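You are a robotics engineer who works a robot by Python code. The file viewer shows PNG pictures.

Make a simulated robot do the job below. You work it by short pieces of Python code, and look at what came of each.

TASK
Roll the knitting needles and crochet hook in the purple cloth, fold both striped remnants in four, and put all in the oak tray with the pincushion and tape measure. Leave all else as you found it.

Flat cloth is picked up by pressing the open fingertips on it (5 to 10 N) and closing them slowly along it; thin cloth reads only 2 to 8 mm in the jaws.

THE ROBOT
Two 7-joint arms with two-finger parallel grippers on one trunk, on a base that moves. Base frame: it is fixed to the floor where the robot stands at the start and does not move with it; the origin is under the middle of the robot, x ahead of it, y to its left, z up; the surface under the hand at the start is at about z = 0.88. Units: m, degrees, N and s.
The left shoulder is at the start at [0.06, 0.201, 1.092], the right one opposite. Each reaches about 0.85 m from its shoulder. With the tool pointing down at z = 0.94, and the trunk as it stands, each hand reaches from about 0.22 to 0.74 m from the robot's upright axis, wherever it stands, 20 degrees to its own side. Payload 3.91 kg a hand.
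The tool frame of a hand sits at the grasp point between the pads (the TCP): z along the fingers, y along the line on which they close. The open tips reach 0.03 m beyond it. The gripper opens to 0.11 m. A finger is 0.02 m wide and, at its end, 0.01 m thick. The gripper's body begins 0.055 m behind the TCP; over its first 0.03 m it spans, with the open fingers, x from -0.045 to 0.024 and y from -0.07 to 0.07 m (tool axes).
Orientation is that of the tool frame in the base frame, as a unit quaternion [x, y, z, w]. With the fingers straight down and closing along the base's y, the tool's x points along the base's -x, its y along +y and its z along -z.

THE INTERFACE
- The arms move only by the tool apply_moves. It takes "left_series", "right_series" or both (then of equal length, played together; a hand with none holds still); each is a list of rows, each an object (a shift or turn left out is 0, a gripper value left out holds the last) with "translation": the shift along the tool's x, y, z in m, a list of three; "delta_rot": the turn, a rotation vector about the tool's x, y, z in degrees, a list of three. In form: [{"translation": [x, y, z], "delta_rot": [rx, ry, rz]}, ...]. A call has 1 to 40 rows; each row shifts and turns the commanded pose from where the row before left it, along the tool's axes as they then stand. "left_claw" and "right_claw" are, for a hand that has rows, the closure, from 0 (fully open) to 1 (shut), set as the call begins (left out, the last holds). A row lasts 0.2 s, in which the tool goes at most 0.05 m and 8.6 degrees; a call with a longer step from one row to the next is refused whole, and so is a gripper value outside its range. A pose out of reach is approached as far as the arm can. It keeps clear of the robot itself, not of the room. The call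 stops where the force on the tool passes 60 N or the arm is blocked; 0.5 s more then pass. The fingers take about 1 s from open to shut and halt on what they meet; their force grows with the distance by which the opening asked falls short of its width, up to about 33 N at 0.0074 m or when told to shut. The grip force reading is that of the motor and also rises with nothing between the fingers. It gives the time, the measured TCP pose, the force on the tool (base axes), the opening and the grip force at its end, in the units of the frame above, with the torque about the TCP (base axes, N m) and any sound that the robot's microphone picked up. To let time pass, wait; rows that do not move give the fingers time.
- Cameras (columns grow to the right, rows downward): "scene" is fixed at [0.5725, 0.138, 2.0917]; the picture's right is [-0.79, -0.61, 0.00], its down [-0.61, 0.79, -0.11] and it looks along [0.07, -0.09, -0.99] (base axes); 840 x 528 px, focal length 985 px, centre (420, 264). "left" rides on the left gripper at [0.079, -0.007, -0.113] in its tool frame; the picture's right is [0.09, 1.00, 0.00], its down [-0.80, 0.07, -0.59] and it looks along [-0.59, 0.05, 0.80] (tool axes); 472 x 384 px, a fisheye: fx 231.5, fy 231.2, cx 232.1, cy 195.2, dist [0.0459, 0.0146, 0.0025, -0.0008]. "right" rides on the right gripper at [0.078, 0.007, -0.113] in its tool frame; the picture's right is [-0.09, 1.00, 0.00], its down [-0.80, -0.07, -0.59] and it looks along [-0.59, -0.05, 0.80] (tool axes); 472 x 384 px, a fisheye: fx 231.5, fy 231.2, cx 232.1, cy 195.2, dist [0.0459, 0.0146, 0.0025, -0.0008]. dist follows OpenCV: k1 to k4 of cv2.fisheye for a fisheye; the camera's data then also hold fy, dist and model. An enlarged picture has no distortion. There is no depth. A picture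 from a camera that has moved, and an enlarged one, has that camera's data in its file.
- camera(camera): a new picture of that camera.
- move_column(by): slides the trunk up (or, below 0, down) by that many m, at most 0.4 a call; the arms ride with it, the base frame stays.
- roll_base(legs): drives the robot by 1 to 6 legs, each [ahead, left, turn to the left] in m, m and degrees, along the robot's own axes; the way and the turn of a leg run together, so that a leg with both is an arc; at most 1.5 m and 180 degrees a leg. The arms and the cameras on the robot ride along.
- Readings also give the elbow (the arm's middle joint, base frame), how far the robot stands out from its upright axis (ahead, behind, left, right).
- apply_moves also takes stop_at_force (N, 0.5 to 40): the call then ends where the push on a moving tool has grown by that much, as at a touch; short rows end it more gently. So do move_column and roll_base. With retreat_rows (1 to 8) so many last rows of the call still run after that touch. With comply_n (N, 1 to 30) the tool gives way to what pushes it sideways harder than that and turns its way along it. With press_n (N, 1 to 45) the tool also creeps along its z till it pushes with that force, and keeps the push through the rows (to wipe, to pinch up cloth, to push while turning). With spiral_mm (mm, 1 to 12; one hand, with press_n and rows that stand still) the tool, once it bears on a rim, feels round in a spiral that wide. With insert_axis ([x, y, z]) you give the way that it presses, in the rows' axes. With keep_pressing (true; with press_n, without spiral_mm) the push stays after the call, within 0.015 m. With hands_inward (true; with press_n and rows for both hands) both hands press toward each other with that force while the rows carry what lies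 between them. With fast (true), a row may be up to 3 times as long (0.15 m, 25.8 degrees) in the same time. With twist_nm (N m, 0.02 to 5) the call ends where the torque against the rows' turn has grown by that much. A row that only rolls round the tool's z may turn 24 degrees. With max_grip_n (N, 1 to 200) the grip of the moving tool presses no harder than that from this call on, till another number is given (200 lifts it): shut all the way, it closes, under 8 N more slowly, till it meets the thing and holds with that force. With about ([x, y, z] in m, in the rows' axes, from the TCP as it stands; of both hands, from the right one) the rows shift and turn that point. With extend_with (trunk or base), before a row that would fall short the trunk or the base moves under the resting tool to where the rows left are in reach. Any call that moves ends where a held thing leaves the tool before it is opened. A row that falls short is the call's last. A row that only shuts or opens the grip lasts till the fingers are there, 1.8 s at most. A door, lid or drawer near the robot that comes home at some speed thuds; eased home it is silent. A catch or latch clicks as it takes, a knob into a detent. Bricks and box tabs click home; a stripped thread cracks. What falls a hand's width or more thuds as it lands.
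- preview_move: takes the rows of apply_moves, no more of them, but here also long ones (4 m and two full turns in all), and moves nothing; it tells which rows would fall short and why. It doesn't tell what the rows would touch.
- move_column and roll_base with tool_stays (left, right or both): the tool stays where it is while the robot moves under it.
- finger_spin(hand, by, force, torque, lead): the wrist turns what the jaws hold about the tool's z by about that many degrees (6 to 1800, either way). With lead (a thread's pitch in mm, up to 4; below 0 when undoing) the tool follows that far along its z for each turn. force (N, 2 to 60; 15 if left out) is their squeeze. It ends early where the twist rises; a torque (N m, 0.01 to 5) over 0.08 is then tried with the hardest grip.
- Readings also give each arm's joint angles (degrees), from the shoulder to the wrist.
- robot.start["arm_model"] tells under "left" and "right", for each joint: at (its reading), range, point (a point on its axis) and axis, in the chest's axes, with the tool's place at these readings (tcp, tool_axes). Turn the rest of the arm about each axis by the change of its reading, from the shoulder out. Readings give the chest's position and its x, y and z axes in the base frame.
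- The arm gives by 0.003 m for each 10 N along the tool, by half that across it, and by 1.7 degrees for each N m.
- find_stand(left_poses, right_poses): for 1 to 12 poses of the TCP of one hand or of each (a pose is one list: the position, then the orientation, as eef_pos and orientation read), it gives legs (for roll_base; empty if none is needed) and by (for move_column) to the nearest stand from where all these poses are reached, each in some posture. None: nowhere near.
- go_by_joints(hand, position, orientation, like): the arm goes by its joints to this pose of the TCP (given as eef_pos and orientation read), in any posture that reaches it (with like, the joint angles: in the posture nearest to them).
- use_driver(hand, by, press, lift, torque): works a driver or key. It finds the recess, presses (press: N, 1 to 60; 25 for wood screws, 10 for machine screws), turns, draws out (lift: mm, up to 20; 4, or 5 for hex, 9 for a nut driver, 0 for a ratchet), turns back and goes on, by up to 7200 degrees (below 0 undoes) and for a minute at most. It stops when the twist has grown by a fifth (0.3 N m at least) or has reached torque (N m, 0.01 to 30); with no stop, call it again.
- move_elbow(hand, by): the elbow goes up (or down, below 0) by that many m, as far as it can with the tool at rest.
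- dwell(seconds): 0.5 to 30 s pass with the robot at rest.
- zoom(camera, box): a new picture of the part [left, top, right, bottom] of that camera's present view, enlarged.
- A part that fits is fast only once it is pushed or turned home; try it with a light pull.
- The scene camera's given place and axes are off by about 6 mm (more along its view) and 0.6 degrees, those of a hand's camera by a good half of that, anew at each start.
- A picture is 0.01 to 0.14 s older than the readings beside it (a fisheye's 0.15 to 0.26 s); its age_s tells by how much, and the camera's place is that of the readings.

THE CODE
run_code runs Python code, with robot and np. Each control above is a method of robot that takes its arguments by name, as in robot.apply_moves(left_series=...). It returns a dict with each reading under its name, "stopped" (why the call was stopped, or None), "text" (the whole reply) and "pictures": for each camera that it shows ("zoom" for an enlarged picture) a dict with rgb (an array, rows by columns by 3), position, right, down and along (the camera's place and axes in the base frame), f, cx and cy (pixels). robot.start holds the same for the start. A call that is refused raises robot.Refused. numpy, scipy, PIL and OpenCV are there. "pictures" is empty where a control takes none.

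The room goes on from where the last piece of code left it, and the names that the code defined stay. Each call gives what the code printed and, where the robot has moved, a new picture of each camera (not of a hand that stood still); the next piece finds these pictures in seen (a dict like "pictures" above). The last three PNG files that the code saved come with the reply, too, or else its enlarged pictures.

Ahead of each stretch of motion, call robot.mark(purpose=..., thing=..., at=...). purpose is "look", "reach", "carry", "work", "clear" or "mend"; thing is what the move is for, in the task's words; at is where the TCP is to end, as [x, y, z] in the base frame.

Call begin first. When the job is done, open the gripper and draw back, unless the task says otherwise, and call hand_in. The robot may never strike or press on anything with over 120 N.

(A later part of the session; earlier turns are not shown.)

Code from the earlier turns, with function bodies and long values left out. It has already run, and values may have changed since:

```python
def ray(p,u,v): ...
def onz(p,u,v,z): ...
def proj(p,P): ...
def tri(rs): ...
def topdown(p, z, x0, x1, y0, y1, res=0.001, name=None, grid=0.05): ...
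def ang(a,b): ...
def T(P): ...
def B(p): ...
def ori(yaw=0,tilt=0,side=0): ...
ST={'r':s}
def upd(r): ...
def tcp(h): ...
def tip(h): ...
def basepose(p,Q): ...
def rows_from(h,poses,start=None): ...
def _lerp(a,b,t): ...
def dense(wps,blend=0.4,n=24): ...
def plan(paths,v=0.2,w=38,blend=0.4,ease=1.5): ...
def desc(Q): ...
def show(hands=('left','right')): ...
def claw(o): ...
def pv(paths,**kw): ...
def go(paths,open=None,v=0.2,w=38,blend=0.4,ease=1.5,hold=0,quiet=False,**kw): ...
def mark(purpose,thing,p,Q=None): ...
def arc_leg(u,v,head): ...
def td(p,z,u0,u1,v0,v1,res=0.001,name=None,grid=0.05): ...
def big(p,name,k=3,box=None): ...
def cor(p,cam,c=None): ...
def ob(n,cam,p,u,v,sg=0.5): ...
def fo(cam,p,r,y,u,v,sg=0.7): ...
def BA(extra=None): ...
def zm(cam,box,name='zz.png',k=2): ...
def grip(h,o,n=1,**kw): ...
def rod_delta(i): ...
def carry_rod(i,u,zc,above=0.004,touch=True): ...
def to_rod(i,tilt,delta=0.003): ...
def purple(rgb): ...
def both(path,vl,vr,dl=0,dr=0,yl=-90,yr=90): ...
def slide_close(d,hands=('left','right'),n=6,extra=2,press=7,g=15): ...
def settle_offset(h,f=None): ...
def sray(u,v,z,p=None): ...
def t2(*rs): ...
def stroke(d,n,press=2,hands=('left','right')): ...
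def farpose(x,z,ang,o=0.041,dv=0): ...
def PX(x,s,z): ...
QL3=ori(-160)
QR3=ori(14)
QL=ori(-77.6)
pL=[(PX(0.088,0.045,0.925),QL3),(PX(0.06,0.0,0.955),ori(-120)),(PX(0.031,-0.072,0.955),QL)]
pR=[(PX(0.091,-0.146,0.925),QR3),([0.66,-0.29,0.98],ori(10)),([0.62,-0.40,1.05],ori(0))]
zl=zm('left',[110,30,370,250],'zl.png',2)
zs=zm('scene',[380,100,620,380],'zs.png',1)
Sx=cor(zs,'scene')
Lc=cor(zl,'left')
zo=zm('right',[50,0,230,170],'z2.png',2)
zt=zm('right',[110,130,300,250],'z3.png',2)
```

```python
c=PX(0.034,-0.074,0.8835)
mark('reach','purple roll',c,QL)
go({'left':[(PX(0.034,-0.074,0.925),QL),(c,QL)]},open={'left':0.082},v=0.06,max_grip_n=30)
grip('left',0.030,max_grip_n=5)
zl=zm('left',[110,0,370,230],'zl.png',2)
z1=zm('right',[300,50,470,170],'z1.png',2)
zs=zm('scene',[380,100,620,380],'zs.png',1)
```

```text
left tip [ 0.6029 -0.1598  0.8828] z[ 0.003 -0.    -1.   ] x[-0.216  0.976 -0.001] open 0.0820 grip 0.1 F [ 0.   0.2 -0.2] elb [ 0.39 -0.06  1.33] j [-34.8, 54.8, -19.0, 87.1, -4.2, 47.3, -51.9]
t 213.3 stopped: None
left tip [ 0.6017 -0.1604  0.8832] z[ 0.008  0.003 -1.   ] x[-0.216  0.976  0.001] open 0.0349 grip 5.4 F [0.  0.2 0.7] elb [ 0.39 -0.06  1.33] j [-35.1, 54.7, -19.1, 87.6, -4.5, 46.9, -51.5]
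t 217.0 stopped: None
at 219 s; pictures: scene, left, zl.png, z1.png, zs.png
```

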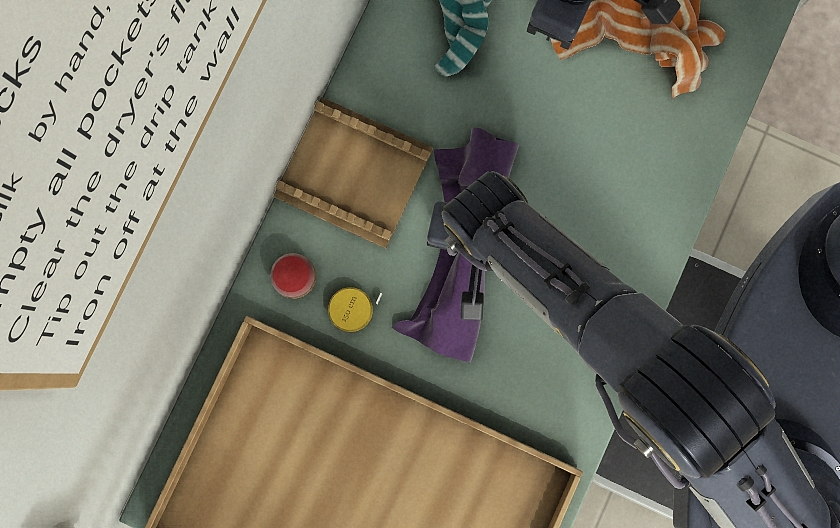

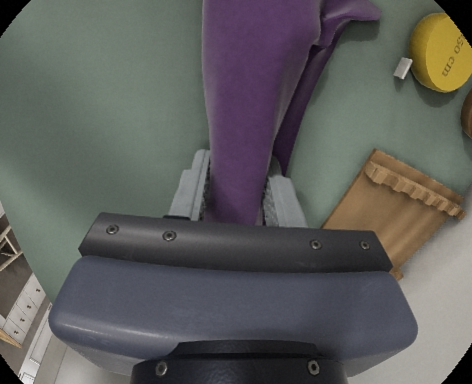

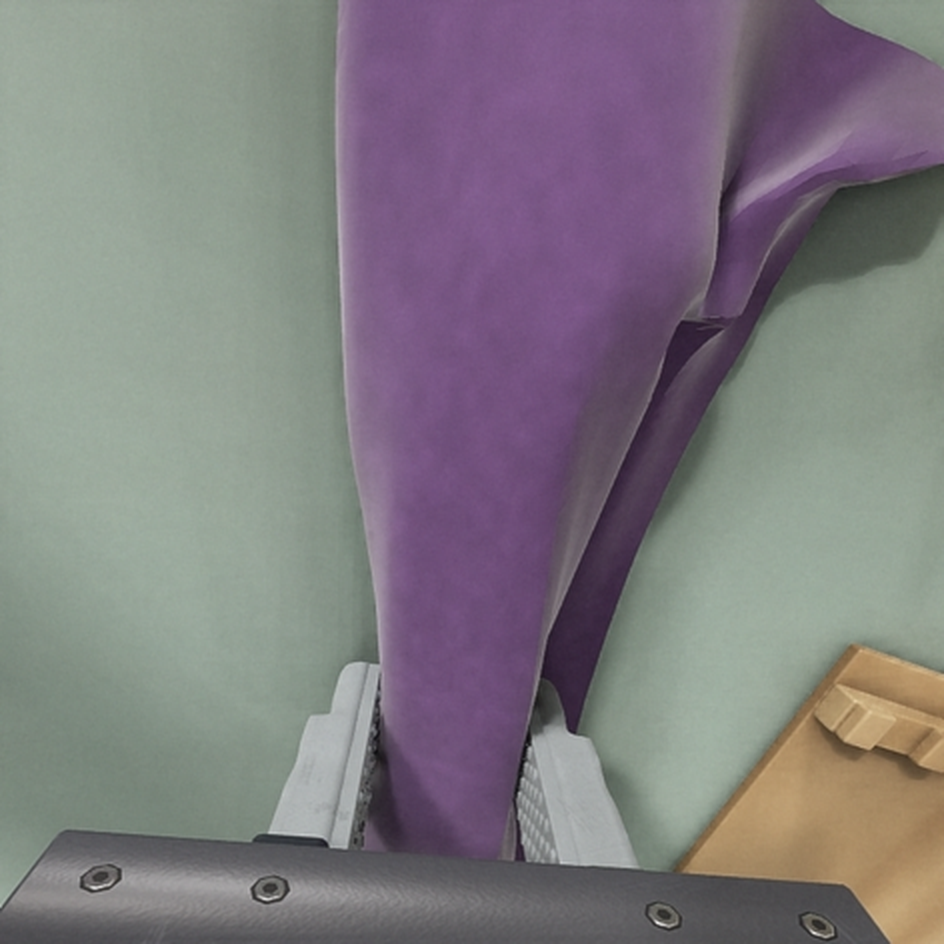

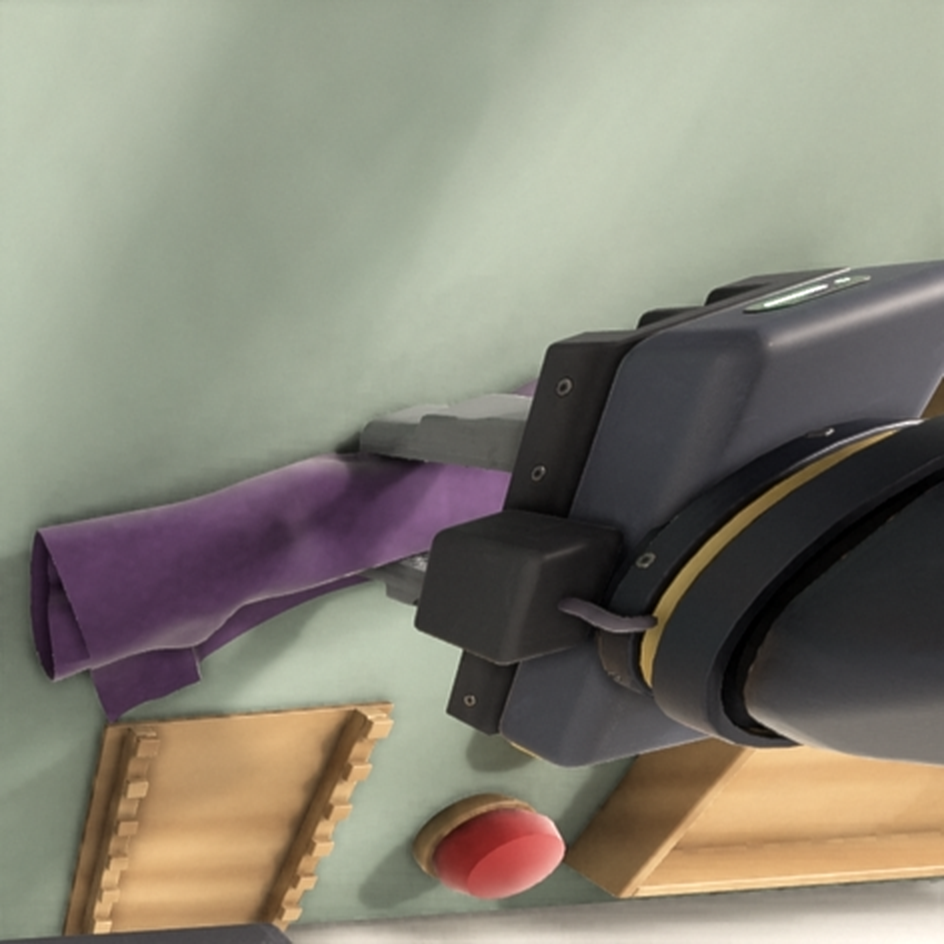

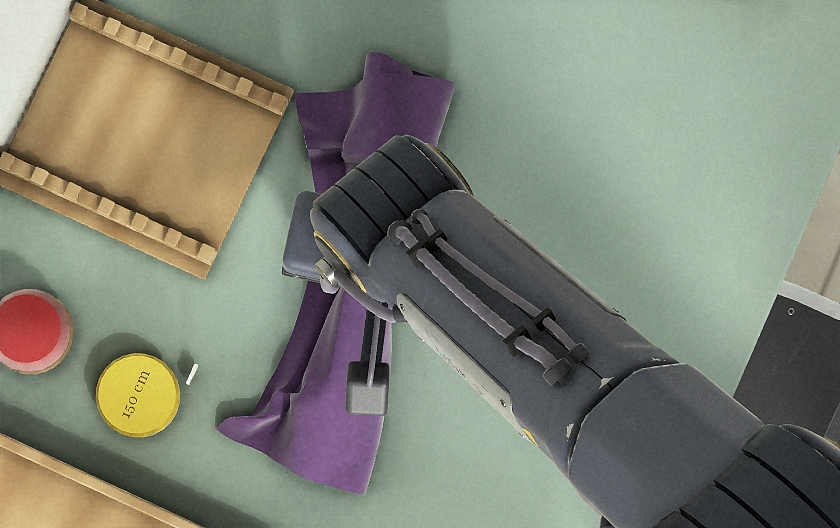

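```python
mark('carry','purple roll',PX(0.034,-0.074,0.925),QL)
go({'left':[(PX(0.034,-0.074,0.925),QL)]},open={'left':0.018},v=0.035,max_grip_n=5)
zl=zm('left',[110,0,370,230],'zl.png',2)
z1=zm('right',[300,50,470,170],'z1.png',2)
zs=zm('scene',[380,100,620,380],'zs.png',1)
```

```text
left tip [ 0.6023 -0.159   0.9246] z[-0.006 -0.006 -1.   ] x[-0.216  0.976 -0.004] open 0.0186 grip 0.0 F [-0.1  0.  -0.1] elb [ 0.38 -0.05  1.35] j [-35.7, 50.3, -18.7, 86.0, -4.7, 53.2, -51.8]
t 221.6 stopped: stopped in row 8 (left hand): the held thing left the tool; the commanded pose is now the measured one
at 222 s; pictures: scene, left, zl.png, z1.png, zs.png
```

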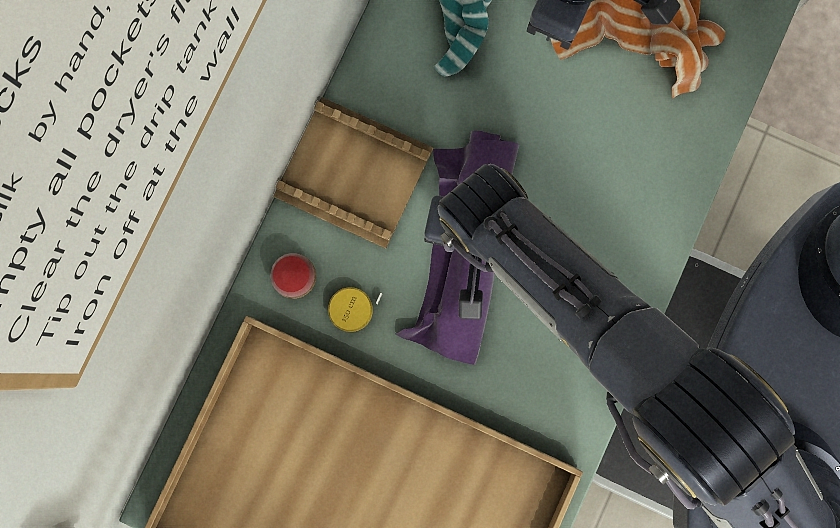

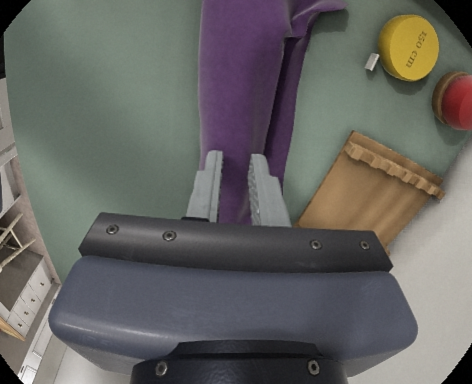

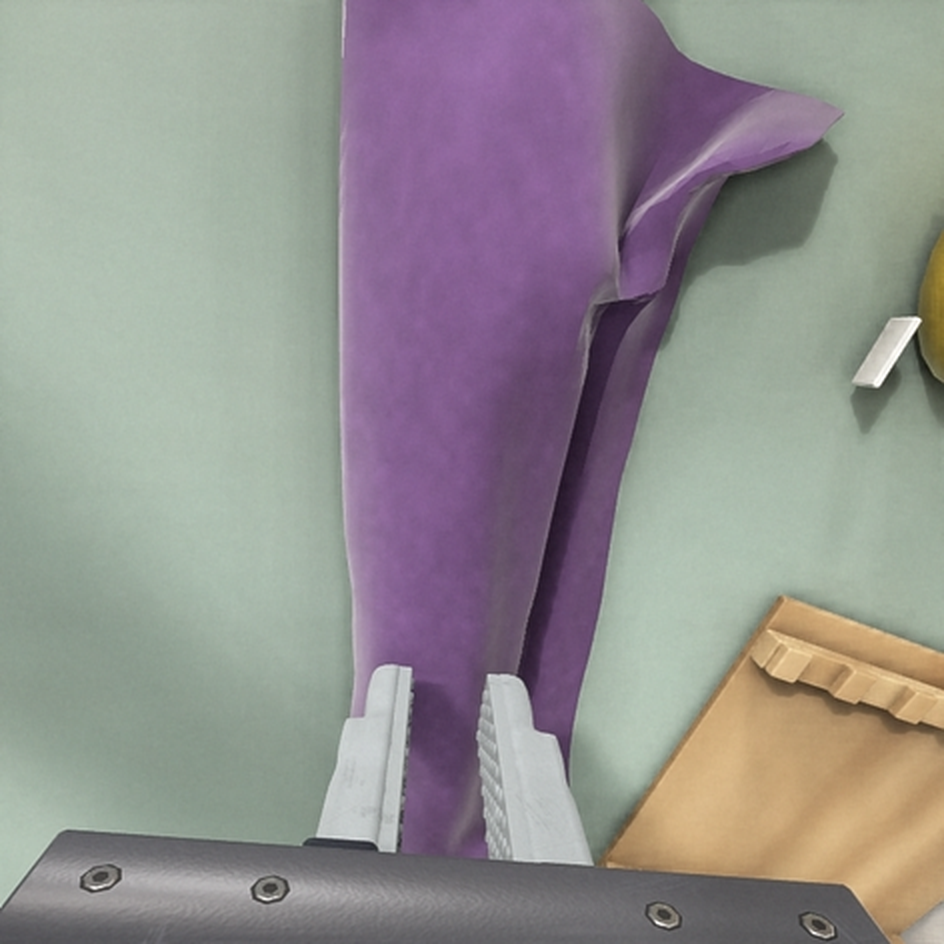

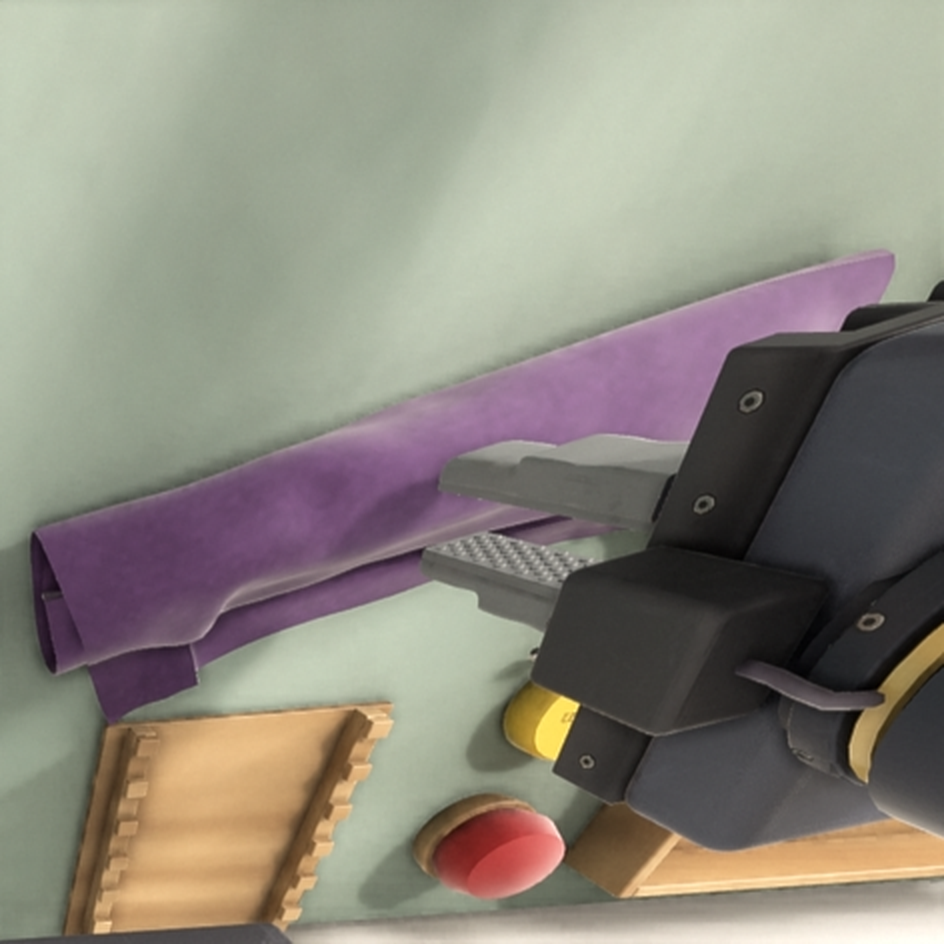

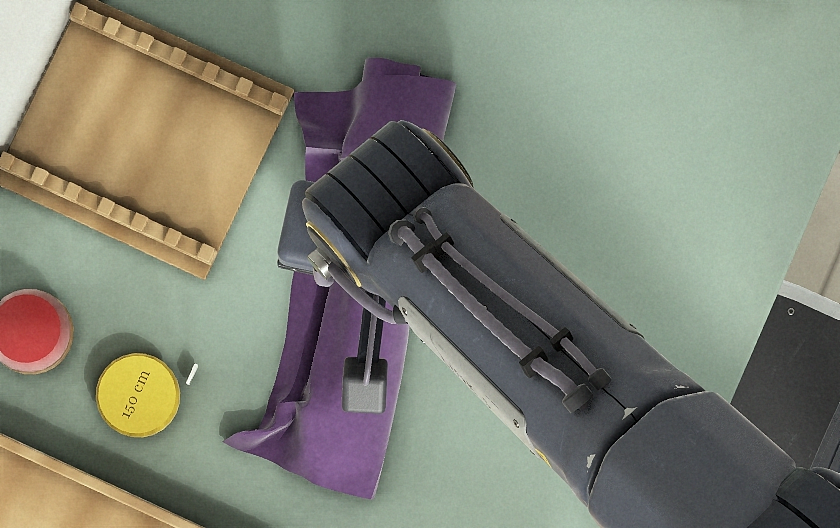

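```python
Sx=cor(zs,'scene');Lc=cor(zl,'left');Rc=cor(z1,'right')
td(Lc,0.895,0.52,0.70,-0.22,-0.02,res=0.0002,grid=0.02,name='m.png');
td(Sx,0.895,0.50,0.72,-0.32,0.02,res=0.00025,grid=0.02,name='ms.png');
z2=zm('right',[295,70,365,150],'z2.png',2)
```

```text
at 222 s; pictures: m.png, ms.png, z2.png
```

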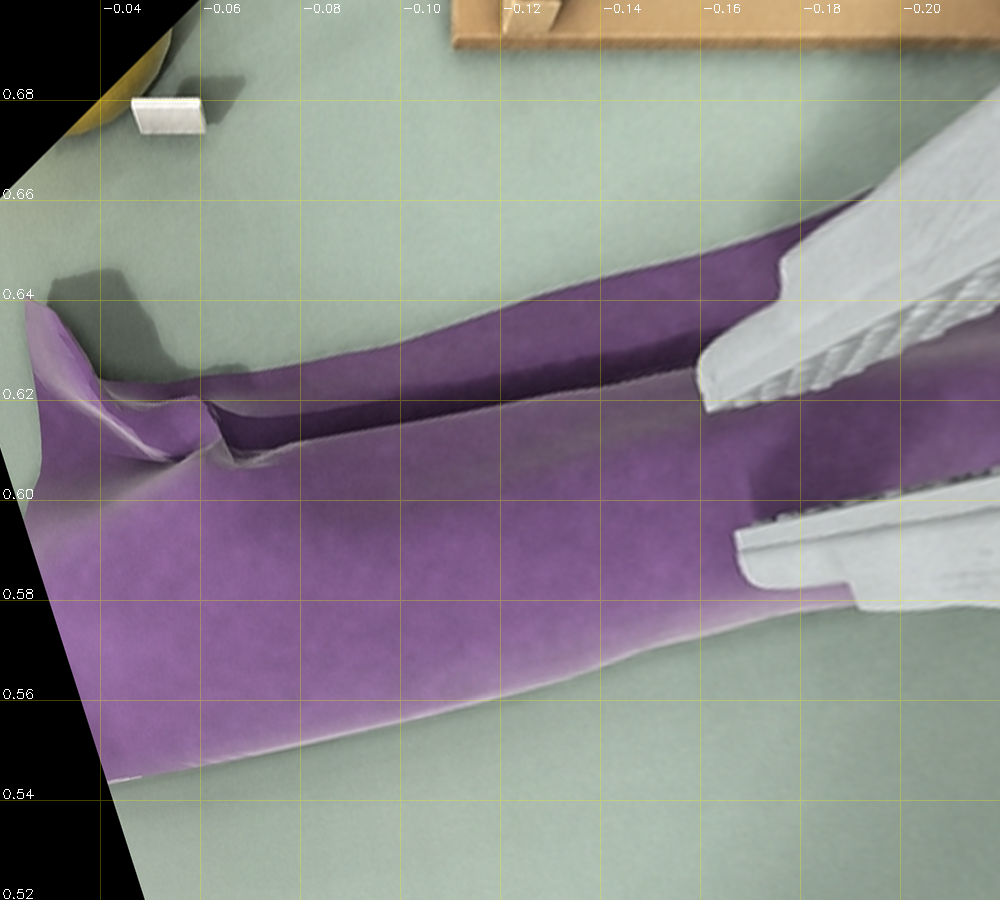

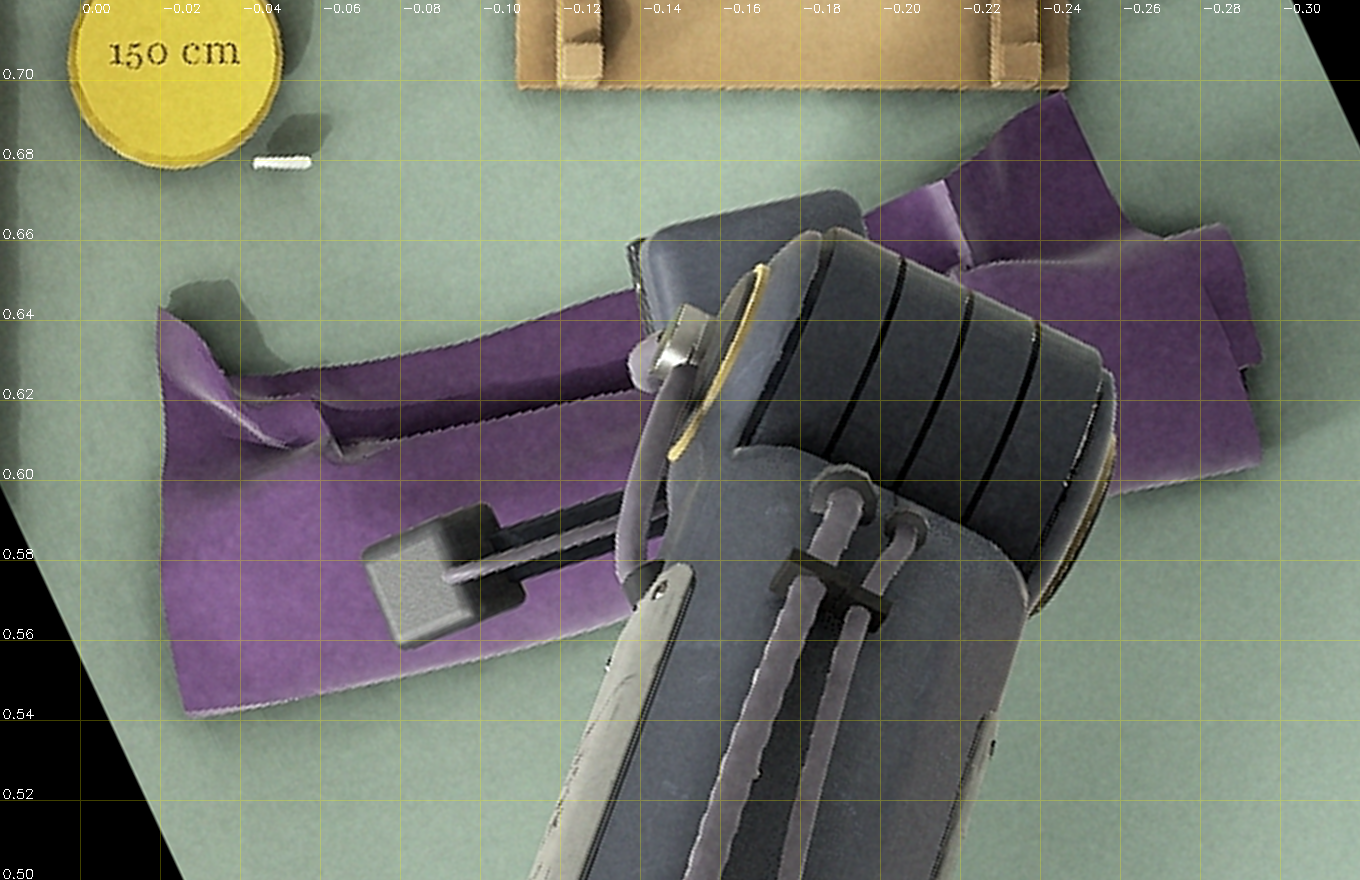

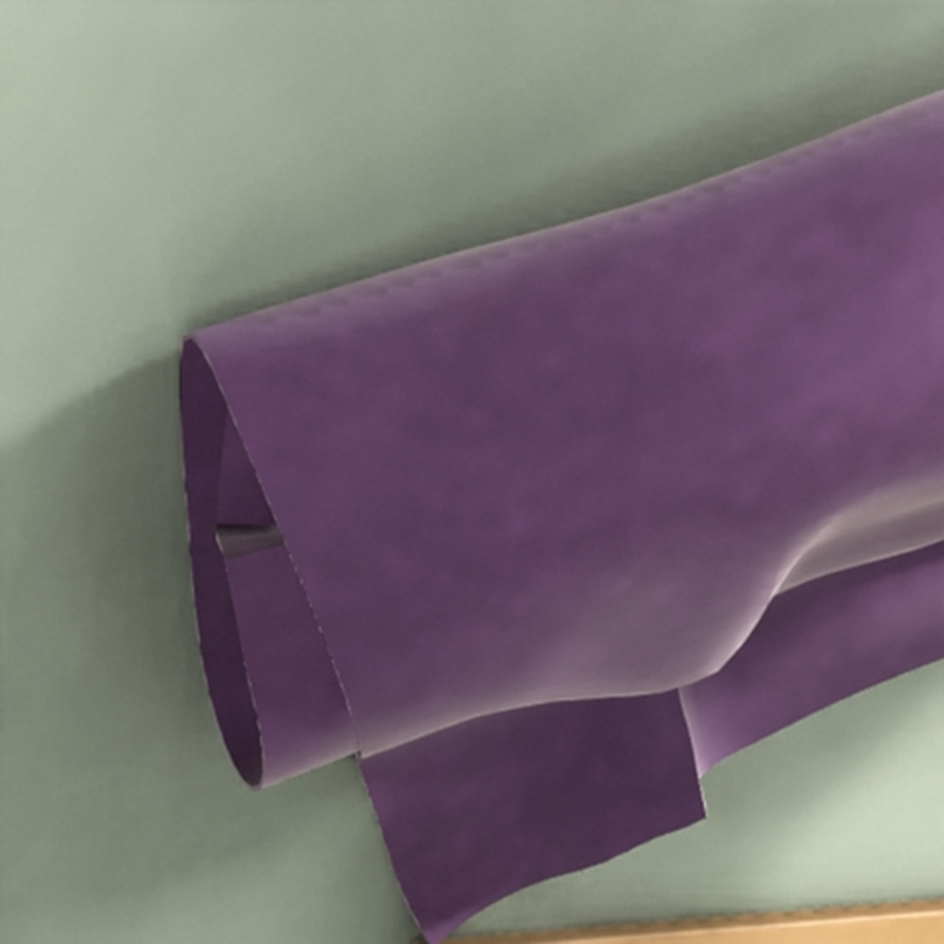

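```python
mark('mend','purple roll',PX(0.0325,-0.074,0.891),QL)
go({'left':[(PX(0.0325,-0.074,0.921),QL),(PX(0.0325,-0.074,0.890),QL)]},open={'left':0.064},v=0.04,max_grip_n=30)
go({'left':[(PX(0.0325,-0.074,0.902),QL)]},open={'left':0.0},v=0.008,hold=3,max_grip_n=9)
zl=zm('left',[110,0,370,230],'zl.png',2)
z1=zm('right',[300,50,470,170],'z1.png',2)
zs=zm('scene',[380,100,620,380],'zs.png',1)
```

```text
left tip [ 0.6007 -0.1594  0.8904] z[-0.001 -0.001 -1.   ] x[-0.216  0.976 -0.001] open 0.0638 grip 0.1 F [ 0.2  0.1 -0.1] elb [ 0.39 -0.05  1.33] j [-34.6, 53.7, -18.3, 87.3, -5.0, 48.3, -51.3]
t 224.5 stopped: None
left tip [ 0.6016 -0.1597  0.9015] z[-0.001  0.001 -1.   ] x[-0.216  0.976  0.002] open 0.0268 grip 6.6 F [ 0.2  0.3 -1.3] elb [ 0.38 -0.05  1.34] j [-35.0, 52.6, -18.3, 86.9, -5.3, 49.9, -51.1]
t 230.0 stopped: None
at 232 s; pictures: scene, left, zl.png, z1.png, zs.png
```

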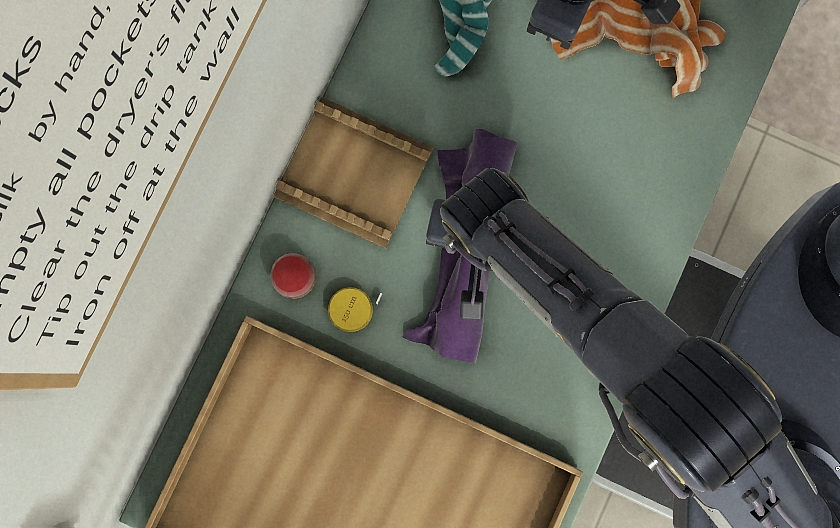

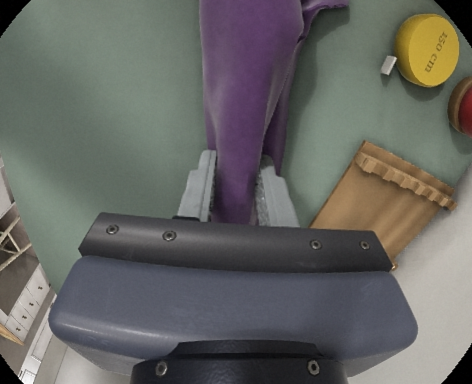

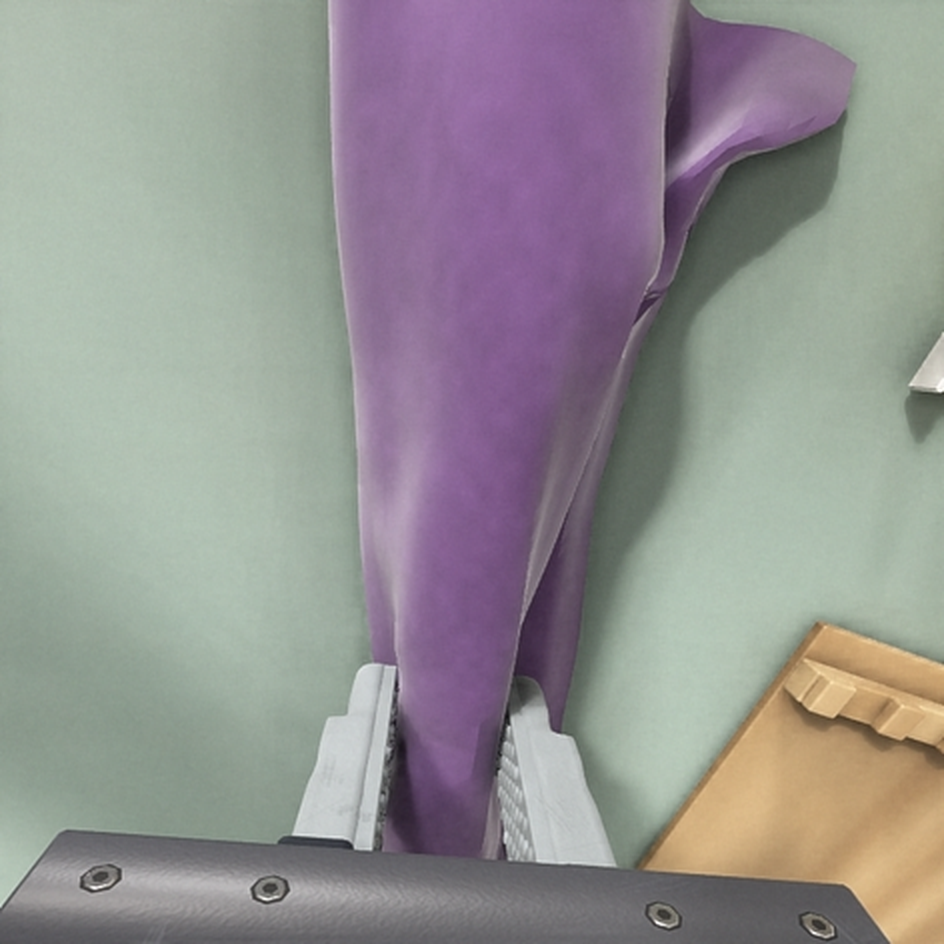

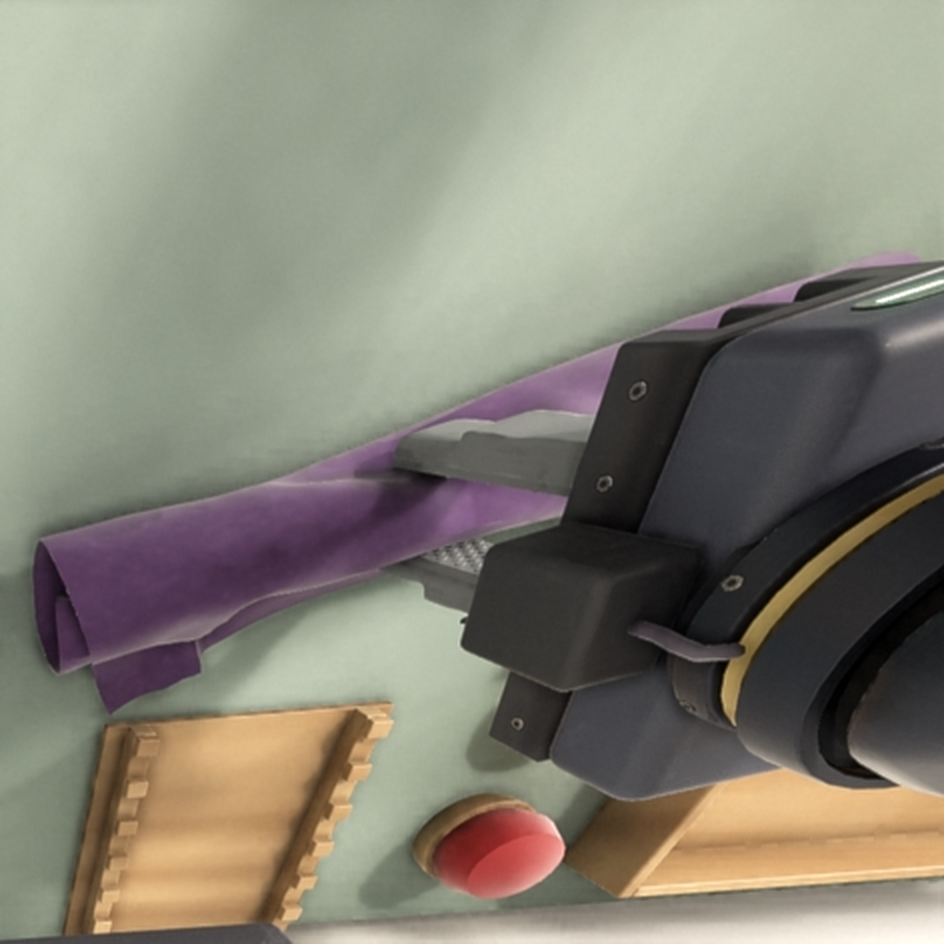

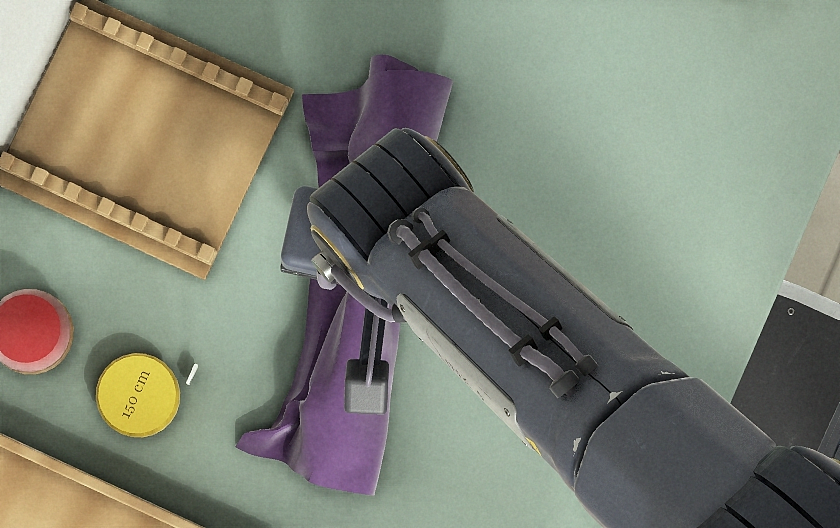

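```python
mark('carry','purple roll',PX(0.025,-0.074,0.925),QL)
go({'left':[(PX(0.028,-0.074,0.922),QL)]},v=0.025,hold=1)
zl=zm('left',[110,0,370,230],'zl.png',2)
z1=zm('right',[300,50,470,170],'z1.png',2)
```

```text
left tip [ 0.5964 -0.1619  0.9228] z[ 0.  0. -1.] x[-0.216  0.976  0.   ] open 0.0268 grip 6.0 F [ 0.   0.1 -1.2] elb [ 0.37 -0.05  1.35] j [-36.4, 50.1, -18.4, 87.3, -5.6, 52.4, -50.4]
t 234.3 stopped: None
at 236 s; pictures: scene, left, zl.png, z1.png
```

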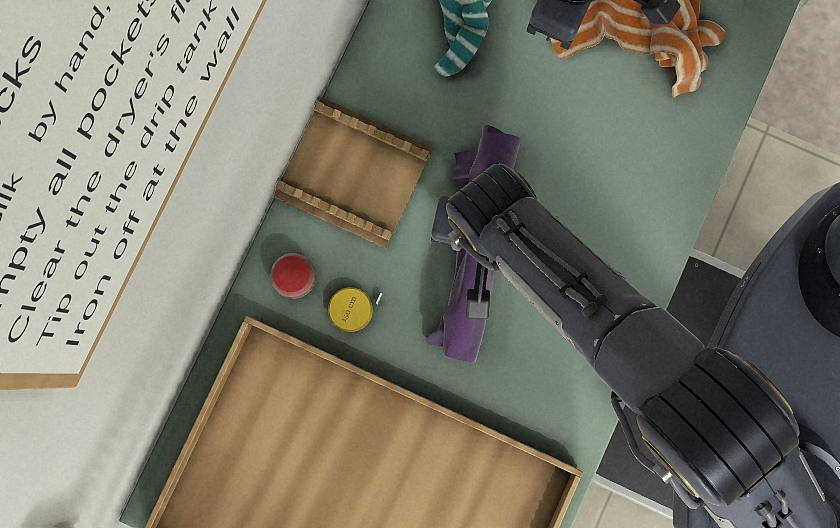

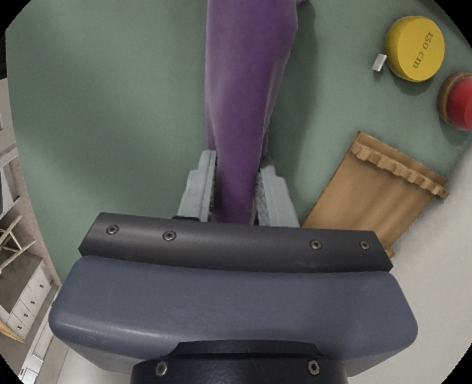

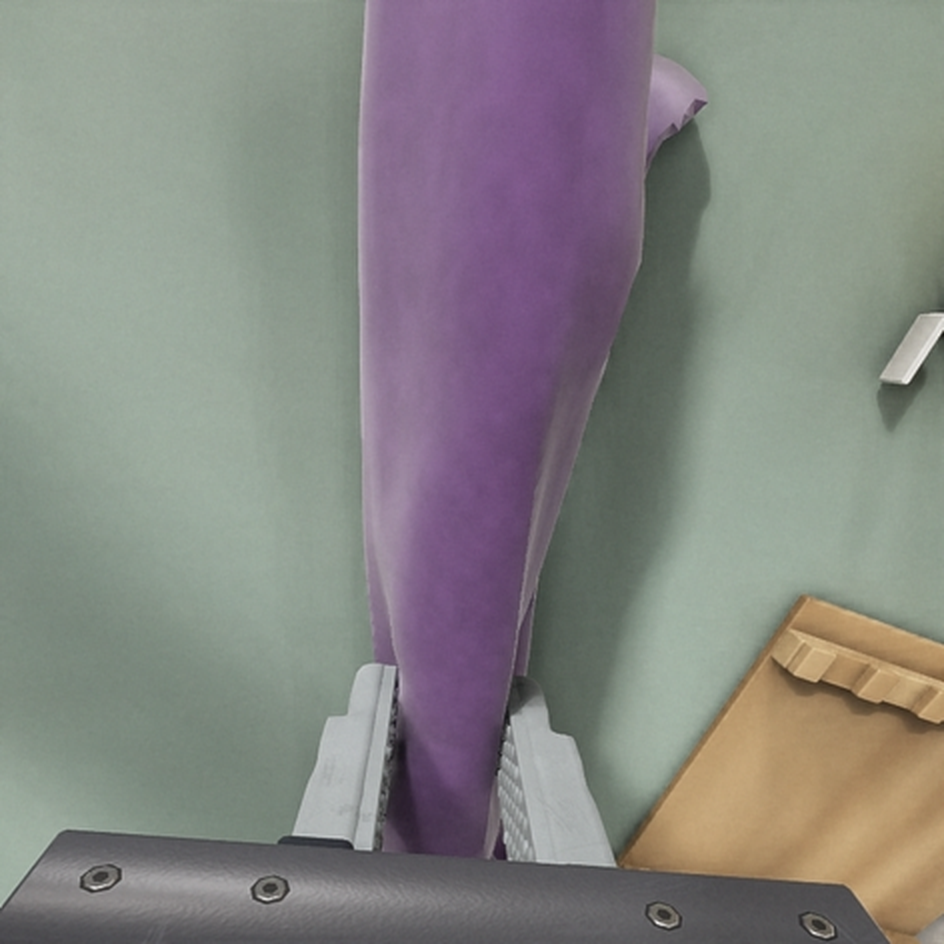

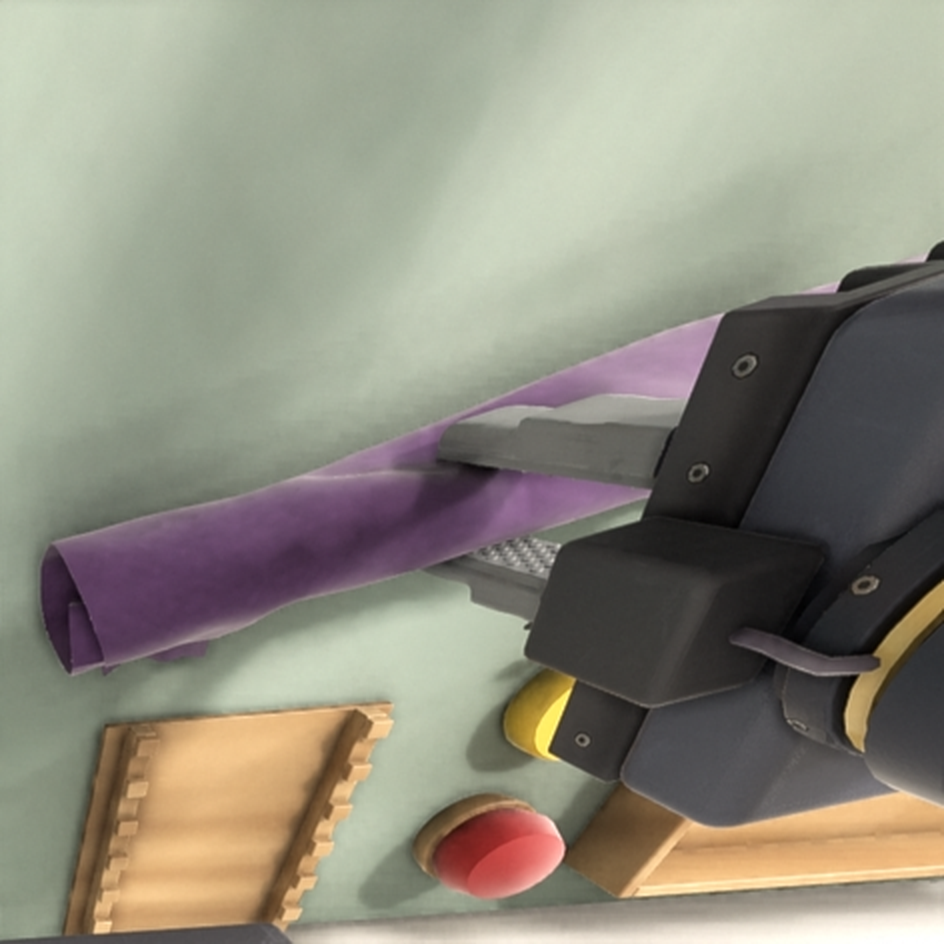

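```python
Sx=cor(seen['scene'],'scene')
print([T(onz(Sx,x,y,0.915)).round(3) for x,y in [(247,318),(581,472)]])
pL=[([0.575,-0.13,0.952],ori(-55)),([0.55,-0.06,0.957],ori(-15)),([0.542,0.0,0.957],ori(0)),([0.54,0.10,0.955],ori(0)),([0.54,0.17,0.940],ori(0))]
pv({'left':pL},v=0.1,w=25)
mark('carry','purple roll',[0.54,0.275,0.91],ori(0))
go({'left':pL},v=0.1,w=25)
zs=zm('scene',[120,290,600,528],'zs.png',2)
big(robot.camera(camera='left')['pictures']['left'],'zl.png',2)
```

```text
[array([0.811, 0.038, 0.915]), array([0.378, 0.035, 0.915])]
rows 26 every row is in reach
left tip [ 0.5593 -0.0865  0.9543] z[ 0.001 -0.003 -1.   ] x[-0.86   0.51  -0.002] open 0.0172 grip 0.1 F [ 0.2 -0.1 -0.1] elb [ 0.32 -0.03  1.39] j [-43.2, 39.5, -33.7, 100.2, 2.0, 50.5, -16.8]
t 240.8 stopped: stopped in row 11 (left hand): the held thing left the tool; the commanded pose is now the measured one
at 242 s; pictures: scene, left, zs.png, zl.png
```

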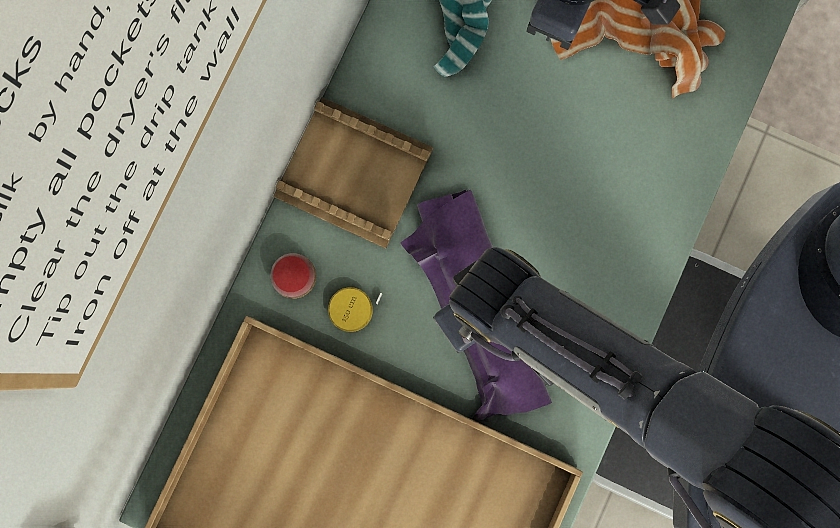

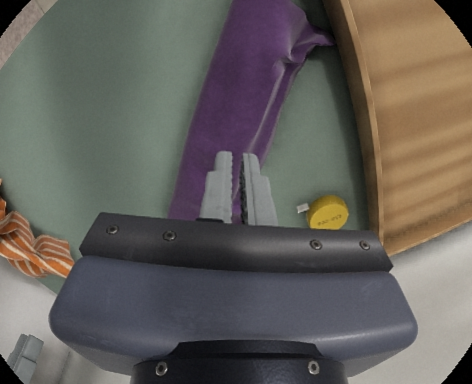

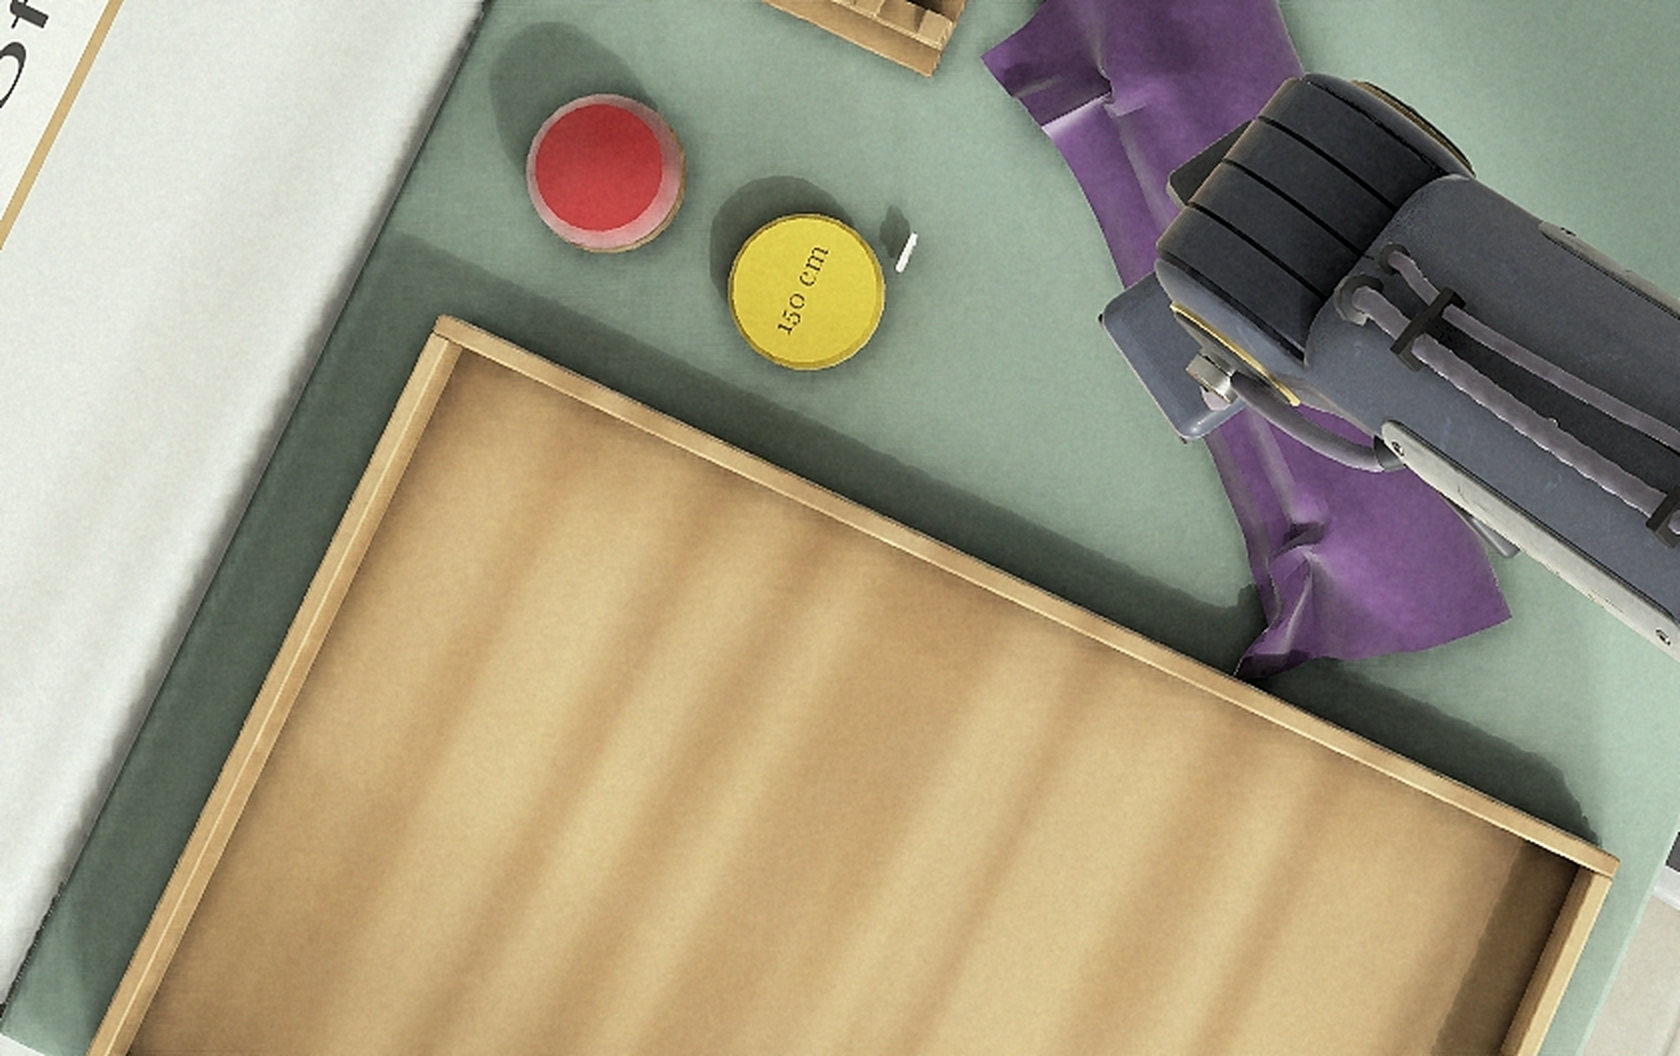

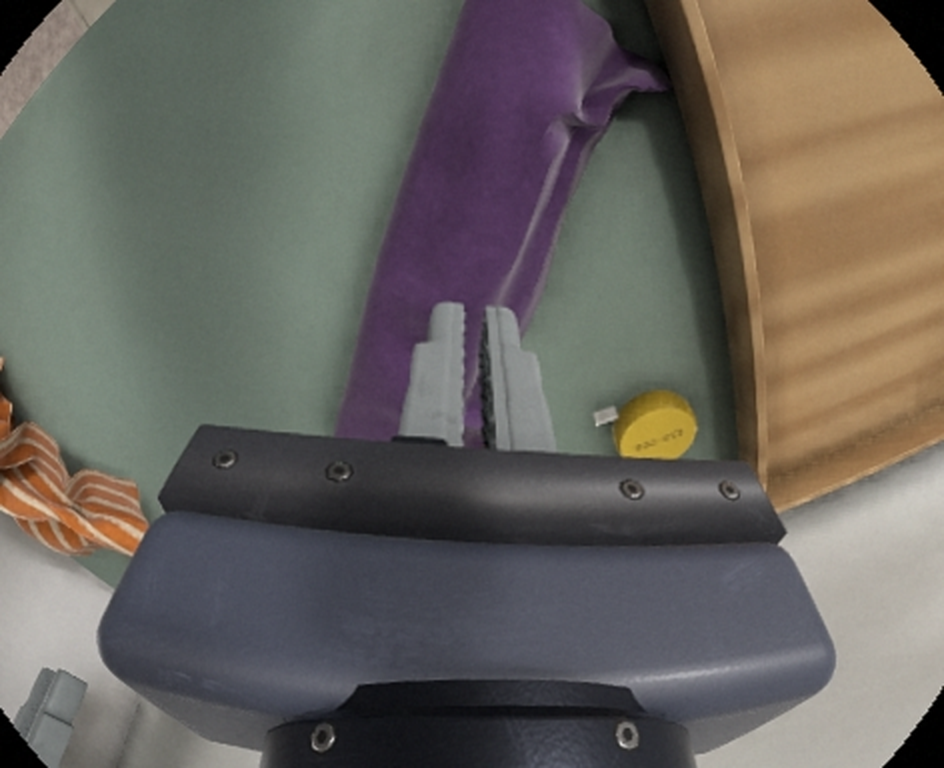

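```python
print(ST['r']['text'][:900])
zs=zm('scene',[360,170,600,440],'zs.png',1);Sx=cor(zs,'scene')
zl=zm('left',[130,0,370,230],'zl.png',2);Lc=cor(zl,'left')
z1=zm('right',[330,50,472,170],'z1.png',2)
```

```text
time_s: 240.8
left_eef_pos: [0.5646, 0.0386, 0.9843]
left_orientation: [0.156, 0.988, -0.001, 0.001]
left_ft_force: [0.2, -0.1, -0.1]
left_wrist_torque: [0.02, 0.02, 0.01]
left_opening: 0.0172
left_gripper_force: 0.1
left_joint angles: [-43.2, 39.5, -33.7, 100.2, 2.0, 50.5, -16.8]
left_elbow: [0.32, 0.044, 1.388]
right_eef_pos: [0.6907, -0.2539, 1.0792]
right_orientation: [-0.111, 0.994, 0.002, 0.002]
right_ft_force: [-0.1, -0.1, 0.1]
right_wrist_torque: [0.02, -0.01, -0.01]
right_opening: 0.018
right_gripper_force: 0.1
right_joint angles: [-6.6, 28.4, -0.5, 82.3, -20.5, 72.4, 12.7]
right_elbow: [0.419, -0.383, 1.378]
left joints allow a turn about the tool's z of: [200.0, -240.0]
trunk travel left (down, up): [-0.537, 0.053]
robot x, y, heading: [0.1475, -0.1533, 12.6]
stands out: [0.56, 0.29, 0.3, 0.35]
chest position: [0.1443, -0.152, 1.0923]
chest axes: [[0.9758, 0.2187, -0.002], [-0
at 242 s; pictures: zs.png, zl.png, z1.png
```

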